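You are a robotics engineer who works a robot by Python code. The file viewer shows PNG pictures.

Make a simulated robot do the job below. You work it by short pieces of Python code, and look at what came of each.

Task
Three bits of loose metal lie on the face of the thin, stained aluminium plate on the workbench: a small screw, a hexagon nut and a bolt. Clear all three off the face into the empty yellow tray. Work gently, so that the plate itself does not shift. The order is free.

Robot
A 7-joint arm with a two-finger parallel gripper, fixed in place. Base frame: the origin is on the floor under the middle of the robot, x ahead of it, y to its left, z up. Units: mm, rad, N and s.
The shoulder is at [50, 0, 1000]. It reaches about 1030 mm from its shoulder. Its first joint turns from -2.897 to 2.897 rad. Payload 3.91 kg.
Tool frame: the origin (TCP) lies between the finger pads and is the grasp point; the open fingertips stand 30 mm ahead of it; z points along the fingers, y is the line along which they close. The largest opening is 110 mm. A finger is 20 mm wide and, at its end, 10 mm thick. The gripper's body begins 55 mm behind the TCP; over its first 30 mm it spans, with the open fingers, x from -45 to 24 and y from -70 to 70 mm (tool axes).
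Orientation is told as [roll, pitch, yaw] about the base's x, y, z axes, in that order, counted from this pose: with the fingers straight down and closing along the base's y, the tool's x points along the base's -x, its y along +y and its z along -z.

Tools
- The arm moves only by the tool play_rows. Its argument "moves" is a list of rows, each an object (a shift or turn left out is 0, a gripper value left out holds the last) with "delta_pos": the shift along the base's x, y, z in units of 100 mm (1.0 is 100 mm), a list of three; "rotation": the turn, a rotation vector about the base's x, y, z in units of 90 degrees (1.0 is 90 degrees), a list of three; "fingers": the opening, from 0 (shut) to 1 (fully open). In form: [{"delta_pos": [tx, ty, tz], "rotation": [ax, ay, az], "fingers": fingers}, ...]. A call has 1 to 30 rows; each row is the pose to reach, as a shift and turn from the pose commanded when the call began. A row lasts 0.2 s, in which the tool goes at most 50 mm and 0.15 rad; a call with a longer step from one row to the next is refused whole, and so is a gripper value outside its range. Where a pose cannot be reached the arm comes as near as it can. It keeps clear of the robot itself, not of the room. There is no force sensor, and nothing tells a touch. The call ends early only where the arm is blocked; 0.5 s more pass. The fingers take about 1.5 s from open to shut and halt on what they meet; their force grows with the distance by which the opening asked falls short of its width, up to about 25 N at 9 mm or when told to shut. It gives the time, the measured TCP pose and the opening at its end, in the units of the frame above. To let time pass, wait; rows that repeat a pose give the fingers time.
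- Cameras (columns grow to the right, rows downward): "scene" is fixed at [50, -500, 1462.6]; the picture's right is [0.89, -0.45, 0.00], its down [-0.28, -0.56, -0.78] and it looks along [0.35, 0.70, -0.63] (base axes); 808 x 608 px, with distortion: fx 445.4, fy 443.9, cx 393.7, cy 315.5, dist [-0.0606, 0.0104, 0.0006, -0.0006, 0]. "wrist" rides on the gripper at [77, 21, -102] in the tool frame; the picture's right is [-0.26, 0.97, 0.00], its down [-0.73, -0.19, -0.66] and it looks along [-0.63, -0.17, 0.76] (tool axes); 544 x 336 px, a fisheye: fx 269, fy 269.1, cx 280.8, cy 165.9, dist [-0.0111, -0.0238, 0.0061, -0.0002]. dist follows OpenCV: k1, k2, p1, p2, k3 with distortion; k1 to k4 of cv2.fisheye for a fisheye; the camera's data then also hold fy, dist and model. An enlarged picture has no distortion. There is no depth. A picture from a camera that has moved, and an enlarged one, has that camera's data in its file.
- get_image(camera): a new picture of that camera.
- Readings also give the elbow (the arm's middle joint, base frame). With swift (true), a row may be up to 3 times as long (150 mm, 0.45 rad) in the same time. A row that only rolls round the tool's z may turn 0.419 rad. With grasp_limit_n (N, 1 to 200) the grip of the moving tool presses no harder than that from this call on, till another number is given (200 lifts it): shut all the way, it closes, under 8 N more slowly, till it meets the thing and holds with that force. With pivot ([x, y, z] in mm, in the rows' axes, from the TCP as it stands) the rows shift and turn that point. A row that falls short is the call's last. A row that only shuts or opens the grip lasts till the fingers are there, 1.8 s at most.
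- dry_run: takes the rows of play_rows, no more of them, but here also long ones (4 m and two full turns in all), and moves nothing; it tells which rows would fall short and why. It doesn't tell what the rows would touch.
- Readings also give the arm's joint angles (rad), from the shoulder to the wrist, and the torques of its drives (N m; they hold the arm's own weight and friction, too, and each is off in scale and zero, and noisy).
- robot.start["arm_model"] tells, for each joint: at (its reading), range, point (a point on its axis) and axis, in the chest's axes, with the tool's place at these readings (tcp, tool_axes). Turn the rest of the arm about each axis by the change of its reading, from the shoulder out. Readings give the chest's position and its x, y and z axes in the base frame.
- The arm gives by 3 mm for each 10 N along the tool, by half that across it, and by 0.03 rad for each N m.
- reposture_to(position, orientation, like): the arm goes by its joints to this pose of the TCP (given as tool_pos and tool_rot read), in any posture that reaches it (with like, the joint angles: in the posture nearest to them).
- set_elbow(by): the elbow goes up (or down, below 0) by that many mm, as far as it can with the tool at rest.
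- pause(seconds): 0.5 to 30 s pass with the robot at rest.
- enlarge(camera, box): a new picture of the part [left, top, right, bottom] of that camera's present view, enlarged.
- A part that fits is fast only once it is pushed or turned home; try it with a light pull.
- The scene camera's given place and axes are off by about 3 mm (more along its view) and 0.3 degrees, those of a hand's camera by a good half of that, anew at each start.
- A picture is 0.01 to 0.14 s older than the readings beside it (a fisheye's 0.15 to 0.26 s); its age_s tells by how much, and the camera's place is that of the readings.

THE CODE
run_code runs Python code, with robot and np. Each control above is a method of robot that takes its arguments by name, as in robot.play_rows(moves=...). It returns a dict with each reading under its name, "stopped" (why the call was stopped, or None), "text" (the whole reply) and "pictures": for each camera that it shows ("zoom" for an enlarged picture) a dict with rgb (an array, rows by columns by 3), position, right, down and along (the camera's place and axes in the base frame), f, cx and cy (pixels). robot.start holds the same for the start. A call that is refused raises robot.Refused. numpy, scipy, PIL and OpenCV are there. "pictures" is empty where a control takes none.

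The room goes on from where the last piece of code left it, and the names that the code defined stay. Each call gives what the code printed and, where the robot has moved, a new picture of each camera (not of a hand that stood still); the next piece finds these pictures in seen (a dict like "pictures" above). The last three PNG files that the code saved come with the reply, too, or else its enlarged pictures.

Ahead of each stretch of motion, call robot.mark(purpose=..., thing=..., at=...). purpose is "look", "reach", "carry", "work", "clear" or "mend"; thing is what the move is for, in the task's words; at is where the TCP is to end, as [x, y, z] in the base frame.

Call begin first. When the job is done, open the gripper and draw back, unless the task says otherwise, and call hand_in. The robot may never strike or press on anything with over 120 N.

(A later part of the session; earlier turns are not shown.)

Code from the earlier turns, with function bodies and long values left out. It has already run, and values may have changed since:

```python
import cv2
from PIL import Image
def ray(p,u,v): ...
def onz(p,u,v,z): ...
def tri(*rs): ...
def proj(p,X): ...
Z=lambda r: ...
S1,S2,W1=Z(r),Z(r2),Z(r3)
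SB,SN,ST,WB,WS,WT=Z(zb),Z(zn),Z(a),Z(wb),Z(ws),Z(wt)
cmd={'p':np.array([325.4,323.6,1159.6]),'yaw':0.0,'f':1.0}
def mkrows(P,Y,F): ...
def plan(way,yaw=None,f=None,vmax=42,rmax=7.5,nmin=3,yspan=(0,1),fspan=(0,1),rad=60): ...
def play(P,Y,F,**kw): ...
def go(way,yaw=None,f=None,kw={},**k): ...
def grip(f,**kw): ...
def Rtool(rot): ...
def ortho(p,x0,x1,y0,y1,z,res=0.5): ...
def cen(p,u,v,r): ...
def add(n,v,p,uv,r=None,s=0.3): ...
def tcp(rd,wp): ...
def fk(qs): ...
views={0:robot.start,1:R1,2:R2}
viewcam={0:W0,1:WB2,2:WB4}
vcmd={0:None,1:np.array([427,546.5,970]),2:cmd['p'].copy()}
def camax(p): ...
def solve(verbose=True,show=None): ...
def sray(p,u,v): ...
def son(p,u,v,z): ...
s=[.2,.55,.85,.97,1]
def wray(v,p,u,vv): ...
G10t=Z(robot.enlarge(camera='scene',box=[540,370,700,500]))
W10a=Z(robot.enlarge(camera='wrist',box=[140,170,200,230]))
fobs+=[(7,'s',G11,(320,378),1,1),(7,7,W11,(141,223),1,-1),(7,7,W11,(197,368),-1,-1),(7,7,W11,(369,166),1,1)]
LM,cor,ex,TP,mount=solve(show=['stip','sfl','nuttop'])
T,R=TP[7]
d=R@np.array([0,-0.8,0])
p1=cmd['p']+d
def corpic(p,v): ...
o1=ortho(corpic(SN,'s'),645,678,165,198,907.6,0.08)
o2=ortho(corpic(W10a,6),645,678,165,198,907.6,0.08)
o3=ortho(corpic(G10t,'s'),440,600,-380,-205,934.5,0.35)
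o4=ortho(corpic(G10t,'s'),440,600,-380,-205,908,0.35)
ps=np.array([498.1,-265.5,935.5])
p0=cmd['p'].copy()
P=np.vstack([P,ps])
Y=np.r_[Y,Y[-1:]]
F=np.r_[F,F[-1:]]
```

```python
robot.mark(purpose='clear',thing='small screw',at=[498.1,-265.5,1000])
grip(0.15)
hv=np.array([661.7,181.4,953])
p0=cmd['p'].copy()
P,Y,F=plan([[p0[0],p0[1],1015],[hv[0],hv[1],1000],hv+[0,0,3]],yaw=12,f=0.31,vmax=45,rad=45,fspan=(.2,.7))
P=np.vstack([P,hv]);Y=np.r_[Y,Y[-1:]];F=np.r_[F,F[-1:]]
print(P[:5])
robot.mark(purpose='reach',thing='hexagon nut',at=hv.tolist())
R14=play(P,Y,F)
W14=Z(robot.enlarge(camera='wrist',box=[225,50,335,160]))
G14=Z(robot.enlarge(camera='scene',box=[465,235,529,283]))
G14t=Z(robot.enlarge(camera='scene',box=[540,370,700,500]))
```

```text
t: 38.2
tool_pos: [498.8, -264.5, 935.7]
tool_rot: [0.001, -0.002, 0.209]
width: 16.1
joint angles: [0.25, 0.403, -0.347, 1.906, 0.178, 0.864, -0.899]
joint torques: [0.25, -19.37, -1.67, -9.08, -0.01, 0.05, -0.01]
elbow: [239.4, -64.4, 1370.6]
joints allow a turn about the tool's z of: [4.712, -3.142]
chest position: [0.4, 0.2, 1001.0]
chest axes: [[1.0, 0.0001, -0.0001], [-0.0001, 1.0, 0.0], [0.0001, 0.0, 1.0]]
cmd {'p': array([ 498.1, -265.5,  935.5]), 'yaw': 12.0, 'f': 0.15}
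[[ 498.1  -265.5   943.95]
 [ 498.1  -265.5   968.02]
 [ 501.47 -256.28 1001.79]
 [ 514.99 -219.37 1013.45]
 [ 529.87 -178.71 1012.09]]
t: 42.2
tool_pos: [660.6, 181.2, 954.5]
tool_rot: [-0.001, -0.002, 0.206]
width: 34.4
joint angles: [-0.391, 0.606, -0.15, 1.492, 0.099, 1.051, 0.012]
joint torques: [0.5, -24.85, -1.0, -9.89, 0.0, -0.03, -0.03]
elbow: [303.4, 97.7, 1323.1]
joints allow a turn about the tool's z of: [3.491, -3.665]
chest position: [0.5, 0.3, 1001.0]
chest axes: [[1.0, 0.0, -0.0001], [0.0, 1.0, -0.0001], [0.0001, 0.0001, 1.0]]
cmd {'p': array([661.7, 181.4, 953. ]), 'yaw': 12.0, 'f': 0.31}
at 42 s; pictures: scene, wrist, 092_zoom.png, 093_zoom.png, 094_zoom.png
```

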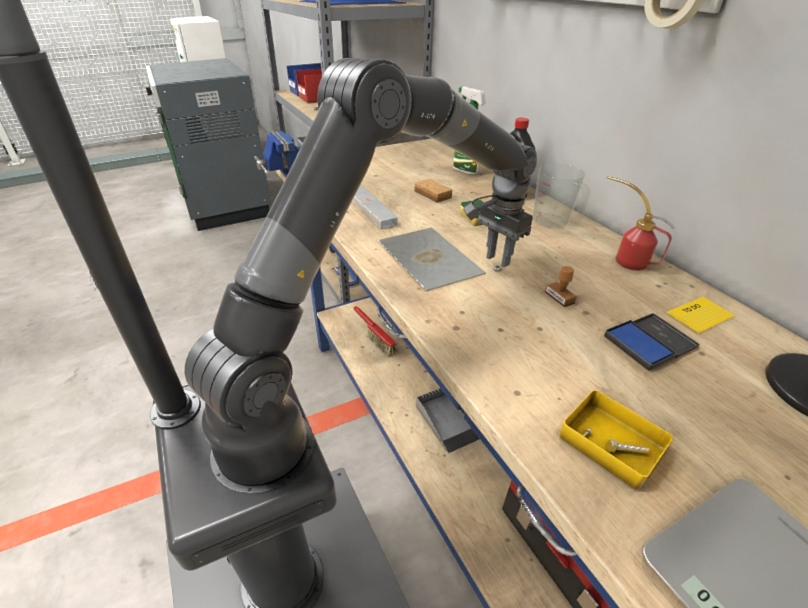

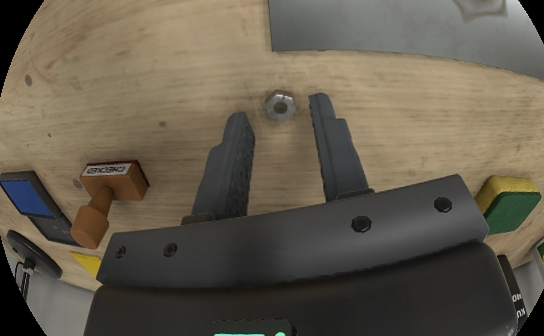

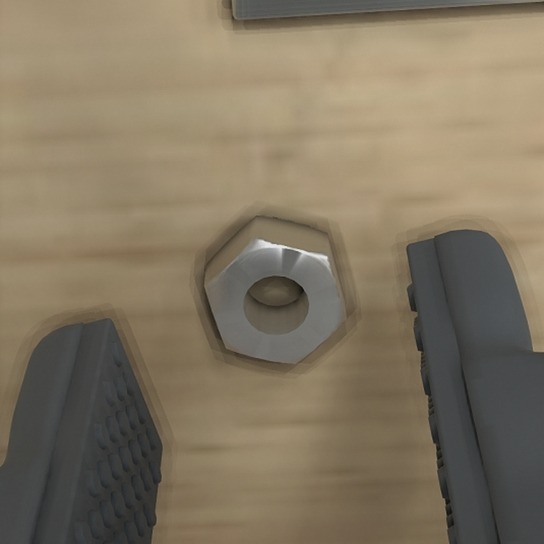

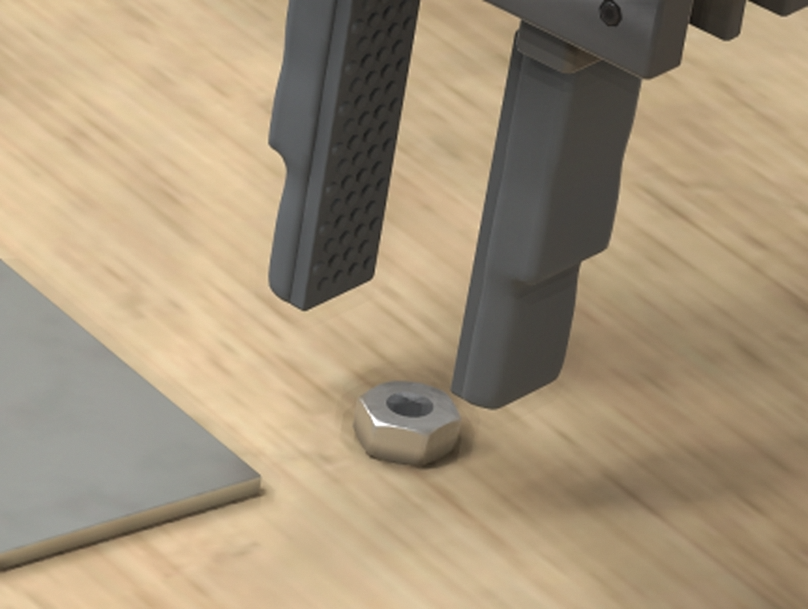

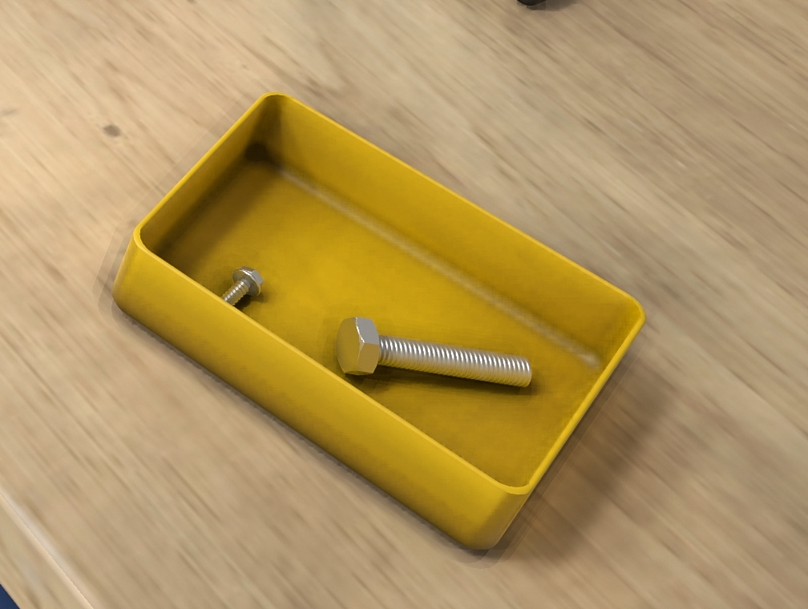

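```python
views[8]=R14;viewcam[8]=W14;vcmd[8]=cmd['p'].copy()
add('nuttop',8,W14,(276,305),s=.25);add('Pfr',8,W14,(234,20),s=.3)
fobs+=[(8,'s',G14,(303,311),1,1),(8,'s',G14,(374,278),-1,1),(8,8,W14,(111,319),1,-1),(8,8,W14,(162,445),-1,-1),(8,8,W14,(407,245),1,1)]
LM,cor,ex,TP,mount=solve(show=['Pfr','nuttop'])
T,R=TP[8];print(R.T@(LM['nuttop']-T))
an=[]
for uv in [(254,240),(328,256),(346,315),(296,364),(224,346),(205,287)]:
    o,d_=wray(8,W14,*uv);X=o+d_*(LM['nuttop'][2]-0.7-o[2])/d_[2]-LM['nuttop'];an.append(np.degrees(np.arctan2(X[1],X[0]))%60);print(X,an[-1])
print(np.mean(an))
```

```text
cost 45.53151937407601 149
scene [-0.77  0.07  3.39  1.88 -3.73  1.18] wrist [-2.43 -0.76  2.47  0.55 -2.94  0.56] ex [900.53   3.06  -0.34   0.94  -0.03] sd [0.51 0.26 0.09 0.12 0.3 ]
0 [ 325.29  324.04 1159.39] prior [ 325.08  323.76 1159.43] cmd None rpy [ 0.   -0.   -0.03]
1 [429.28 547.49 966.97] prior [429.16 547.47 966.85] cmd [427.  546.5 970. ] rpy [ -0.1   -0.3  -34.68]
2 [421.21 536.81 935.54] prior [421.59 536.97 935.7 ] cmd [422.62 536.64 936.59] rpy [ -0.12  -0.29 -34.09]
3 [ 528.02 -311.37  939.51] prior [ 528.02 -311.37  939.51] cmd [ 528.07 -313.58  939.  ] rpy [ -0.22  -0.04 -34.03]
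4 [480.83 415.5  961.03] prior [480.34 415.48 960.79] cmd [482.  415.5 962. ] rpy [ -0.03  -0.15 -76.82]
5 [482.13 414.99 934.84] prior [482.82 415.49 935.15] cmd [482.97 415.73 935.5 ] rpy [ -0.07  -0.17 -77.59]
6 [554.41 304.79 957.44] prior [553.67 304.76 956.87] cmd [553.07 305.65 958.  ] rpy [0.02 0.02 3.45]
7 [551.6  305.92 935.14] prior [551.45 305.74 935.21] cmd [551.55 305.96 935.02] rpy [-0.02  0.09  3.91]
8 [659.74 181.49 953.79] prior [660.31 181.37 954.4 ] cmd [661.7 181.4 953. ] rpy [ 0.01 -0.1  11.84]
Pfr [626.96 178.46 903.59]
nuttop [662.08 181.23 907.96]
[('bhead', 's', array([ 2.72, -0.84])), ('finger1', 's', array([-2.27,  0.88])), ('finger5', 's', array([-0.43,  2.2 ])), ('finger6', 's', array([ 1.97, -1.11]))]
[-2.15 -0.74 45.83]
[-8.99 -2.32 -0.7 ] 14.45418287026672
[-6.23  7.13 -0.7 ] 11.135239883016851
[ 2.51  9.31 -0.7 ] 14.899329752162771
[ 9.76  2.25 -0.7 ] 12.987008247729738
[ 6.35 -7.48 -0.7 ] 10.316839374956558
[-2.7  -9.24 -0.7 ] 13.741302862920634
12.922317165175548
at 42 s; pictures: none, as the robot has not moved
```

```python
tg=np.array([662.4,181.2,931.6]);p0=cmd['p'].copy();d=tg-p0
robot.mark(purpose='reach',thing='hexagon nut',at=tg.tolist())
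R15=play([p0+d*k for k in s+[1,1]],[12.9]*7,[.30,.29,.27,.26,.25,.22,0.0],grasp_limit_n=25)
W15=Z(robot.enlarge(camera='wrist',box=[225,60,335,170]))
G15=Z(robot.enlarge(camera='scene',box=[465,235,529,283]))
```

```text
t: 44.2
tool_pos: [662.3, 181.4, 931.3]
tool_rot: [-0.001, 0.0, 0.228]
width: 15.4
joint angles: [-0.384, 0.632, -0.141, 1.504, 0.099, 1.012, -0.01]
joint torques: [-0.1, -24.61, -0.95, -9.77, -0.05, 0.06, 0.01]
elbow: [311.4, 99.6, 1314.8]
joints allow a turn about the tool's z of: [3.665, -3.665]
chest position: [0.5, 0.3, 1001.0]
chest axes: [[1.0, 0.0001, -0.0001], [-0.0001, 1.0, -0.0001], [0.0001, 0.0001, 1.0]]
cmd {'p': array([662.4, 181.2, 931.6]), 'yaw': 12.9, 'f': 0.0}
at 44 s; pictures: scene, wrist, 097_zoom.png, 098_zoom.png
```

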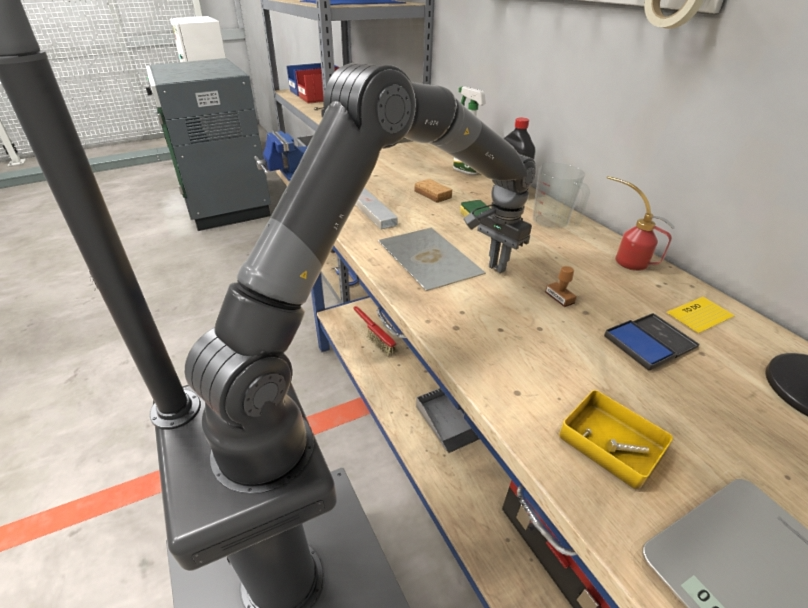

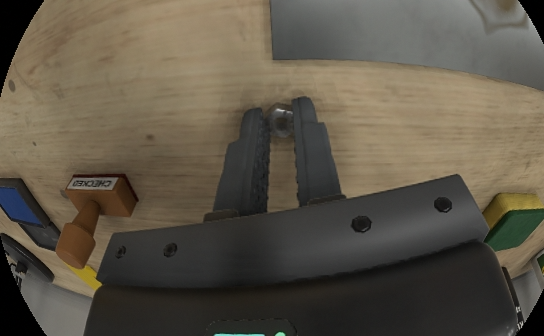

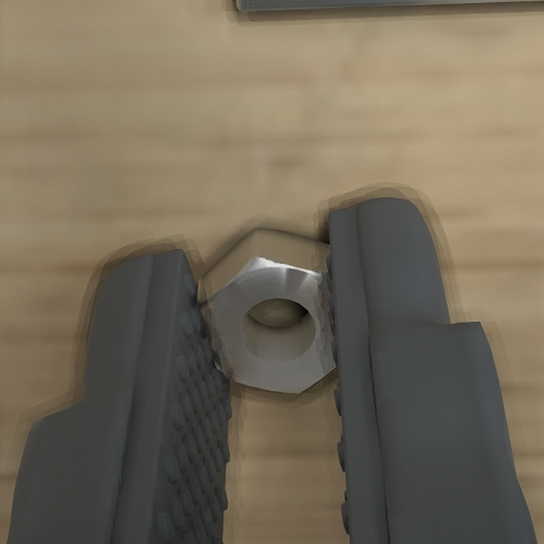

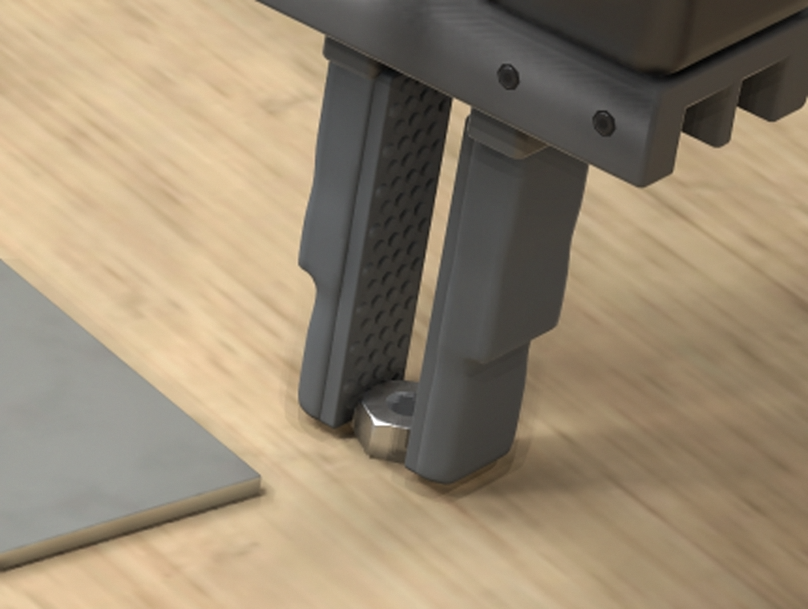

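```python
pn=np.array([535.4,-264.8,935.2])
robot.mark(purpose='carry',thing='hexagon nut',at=pn.tolist())
p0=cmd['p'].copy()
P,Y,F=plan([[p0[0],p0[1],975],[570,-140,1000],[pn[0],pn[1],1000],pn+[0,0,3]],vmax=38,rad=40)
P=np.vstack([P,pn]);Y=np.r_[Y,Y[-1:]];F=np.r_[F,F[-1:]]
R16=play(P,Y,F)
W16=Z(robot.enlarge(camera='wrist',box=[170,20,400,220]))
G16=Z(robot.enlarge(camera='scene',box=[540,370,700,500]))
```

```text
t: 48.3
tool_pos: [535.7, -266.0, 935.9]
tool_rot: [-0.001, -0.002, 0.228]
width: 15.4
joint angles: [0.269, 0.461, -0.297, 1.805, 0.168, 0.899, -0.867]
joint torques: [0.78, -20.33, -1.2, -8.2, 0.05, 0.04, -0.04]
elbow: [264.5, -69.3, 1357.9]
joints allow a turn about the tool's z of: [4.538, -3.142]
chest position: [0.4, 0.2, 1001.0]
chest axes: [[1.0, 0.0, 0.0], [0.0, 1.0, 0.0], [0.0, 0.0, 1.0]]
cmd {'p': array([ 535.4, -264.8,  935.2]), 'yaw': 12.9, 'f': 0.0}
at 48 s; pictures: scene, wrist, 101_zoom.png, 102_zoom.png
```

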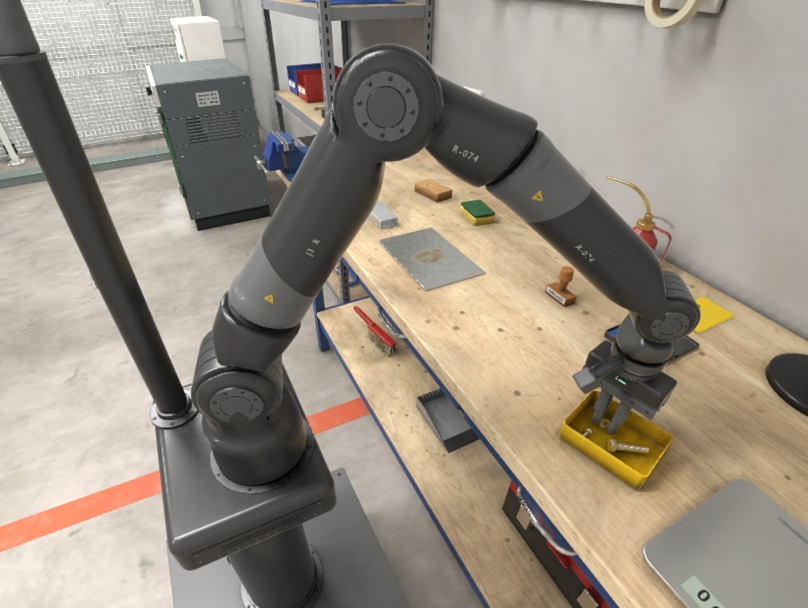

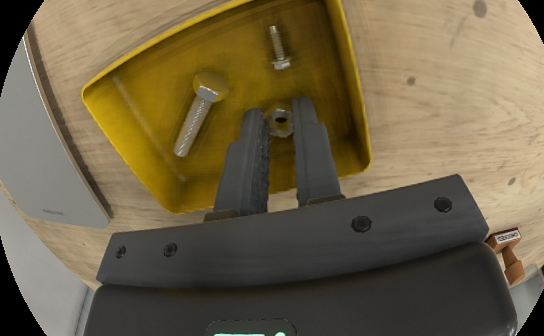

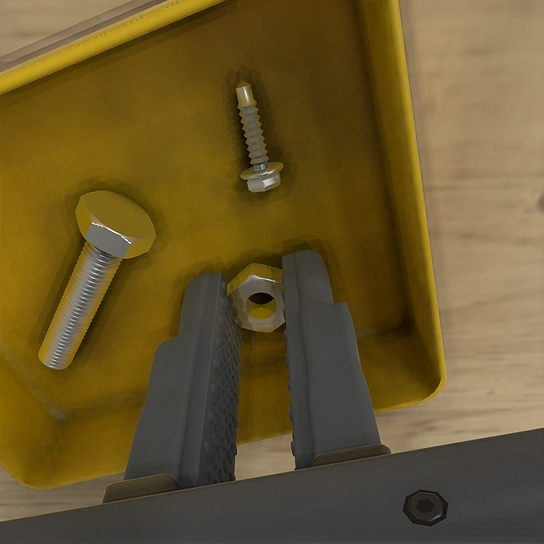

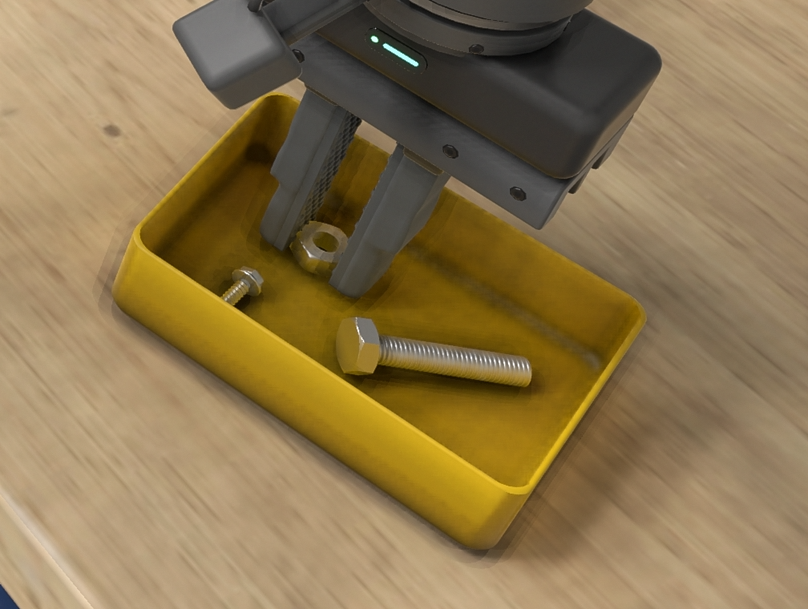

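```python
end=np.array([500,-245,1110.])
robot.mark(purpose='clear',thing='hexagon nut',at=end.tolist())
grip(0.22)
p0=cmd['p'].copy()
R17=go([[p0[0],p0[1],1030],end],f=1.0,vmax=35,rad=40,fspan=(.4,1))
GT=Z(robot.enlarge(camera='scene',box=[540,370,700,500]))
S1c=Z(robot.enlarge(camera='scene',box=[320,190,520,310]))
S2c=Z(robot.enlarge(camera='scene',box=[385,220,485,295]))
def shift(A,B,u,v,r=25):
    a=A['rgb'][v-r:v+r,u-r:u+r].astype('float32').mean(2);b=B['rgb'][v-r-6:v+r+6,u-r-6:u+r+6].astype('float32').mean(2)
    m=cv2.matchTemplate(b,a,cv2.TM_CCOEFF_NORMED);i=np.unravel_index(m.argmax(),m.shape);return (i[1]-6,i[0]-6,round(float(m.max()),2))
print([shift(S1,S1c,*uv) for uv in [(240,270),(449,220),(660,398),(427,464)]],[shift(ST,GT,*uv) for uv in [(135,236),(272,94),(645,313),(520,492)]])
```

```text
t: 49.0
tool_pos: [535.8, -265.9, 935.5]
tool_rot: [-0.001, -0.002, 0.228]
width: 24.5
joint angles: [0.269, 0.461, -0.297, 1.805, 0.168, 0.899, -0.867]
joint torques: [0.3, -20.64, -1.54, -9.22, -0.02, -0.02, -0.01]
elbow: [264.5, -69.3, 1357.9]
joints allow a turn about the tool's z of: [4.538, -3.142]
chest position: [0.5, 0.2, 1001.0]
chest axes: [[1.0, 0.0001, -0.0001], [-0.0001, 1.0, 0.0], [0.0001, 0.0, 1.0]]
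cmd {'p': array([ 535.4, -264.8,  935.2]), 'yaw': 12.9, 'f': 0.22}
t: 51.1
tool_pos: [501.6, -246.4, 1109.0]
tool_rot: [-0.001, -0.002, 0.228]
width: 110.0
joint angles: [0.229, 0.208, -0.318, 1.695, 0.068, 1.248, -0.787]
joint torques: [0.67, -15.99, -0.77, -10.78, 0.07, 0.07, -0.05]
elbow: [167.1, -39.1, 1403.3]
joints allow a turn about the tool's z of: [4.712, -2.269]
chest position: [0.4, 0.2, 1001.0]
chest axes: [[1.0, 0.0001, -0.0001], [-0.0001, 1.0, 0.0], [0.0001, 0.0, 1.0]]
cmd {'p': array([ 500., -245., 1110.]), 'yaw': 12.9, 'f': 0.9999999999999998}
[(np.int64(0), np.int64(0), 1.0), (np.int64(0), np.int64(0), 1.0), (np.int64(0), np.int64(0), 0.98), (np.int64(0), np.int64(0), 0.98)] [(np.int64(0), np.int64(0), 1.0), (np.int64(0), np.int64(0), 1.0), (np.int64(0), np.int64(0), 0.96), (np.int64(0), np.int64(0), 0.98)]
at 51 s; pictures: scene, wrist, 106_zoom.png, 107_zoom.png, 108_zoom.png
```

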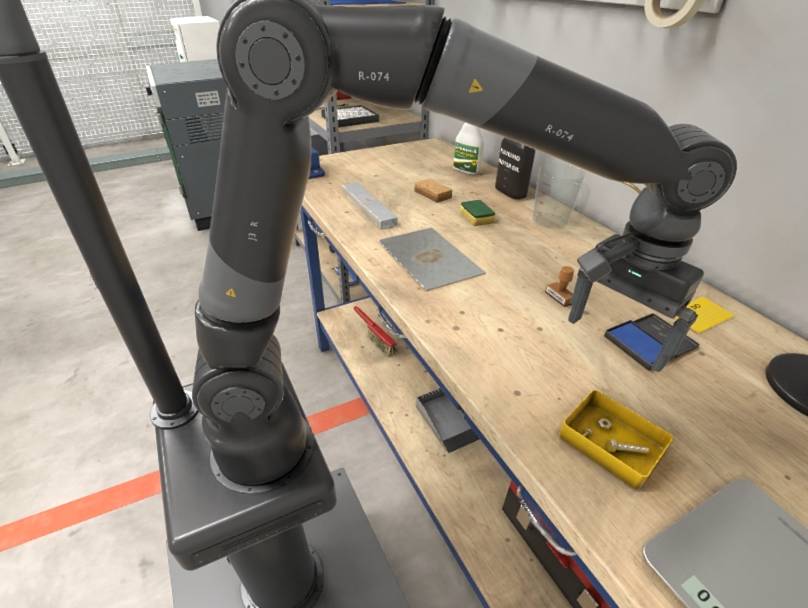

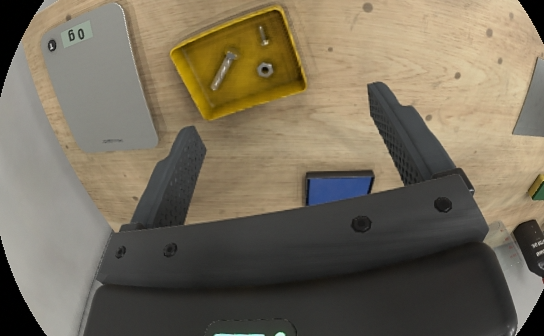

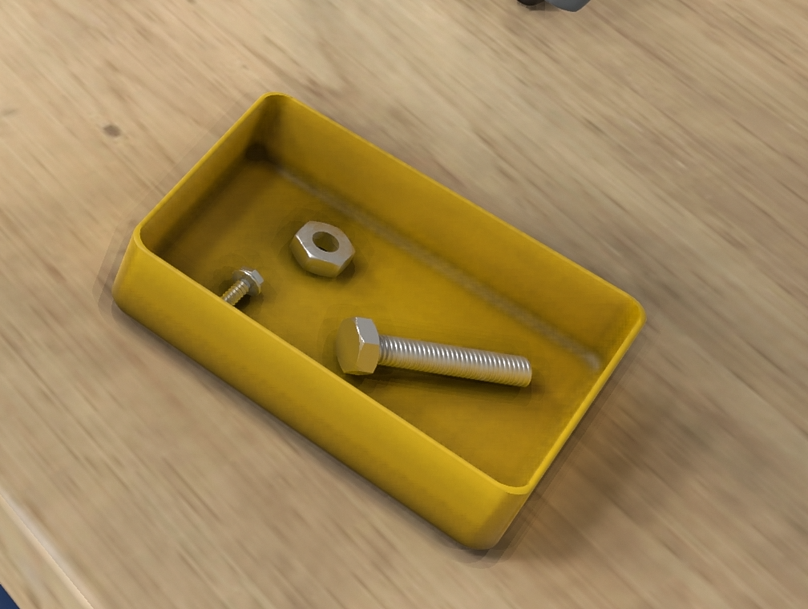

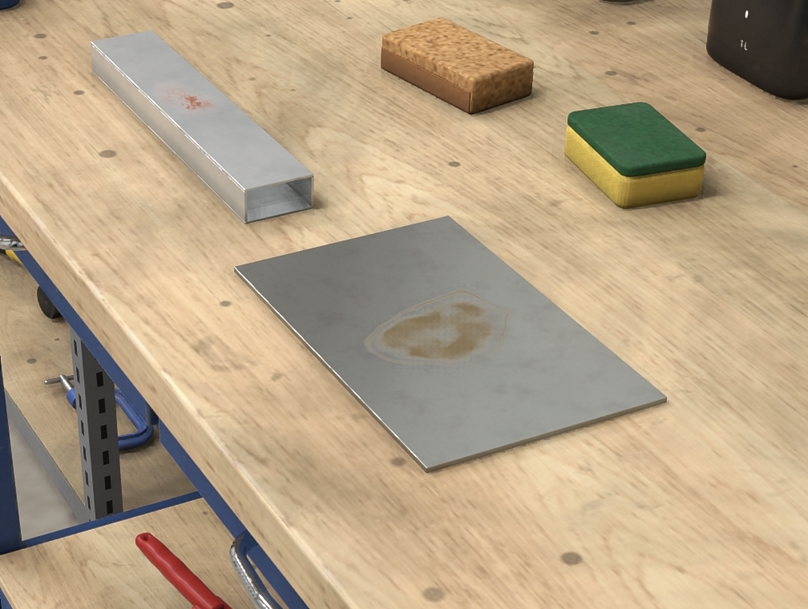

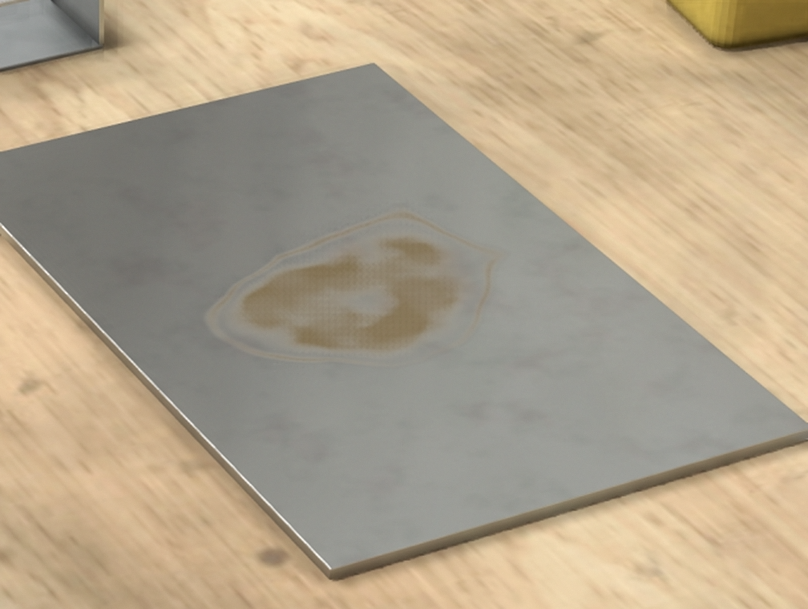

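Request:
hand_in()

```text
Handed in.
```

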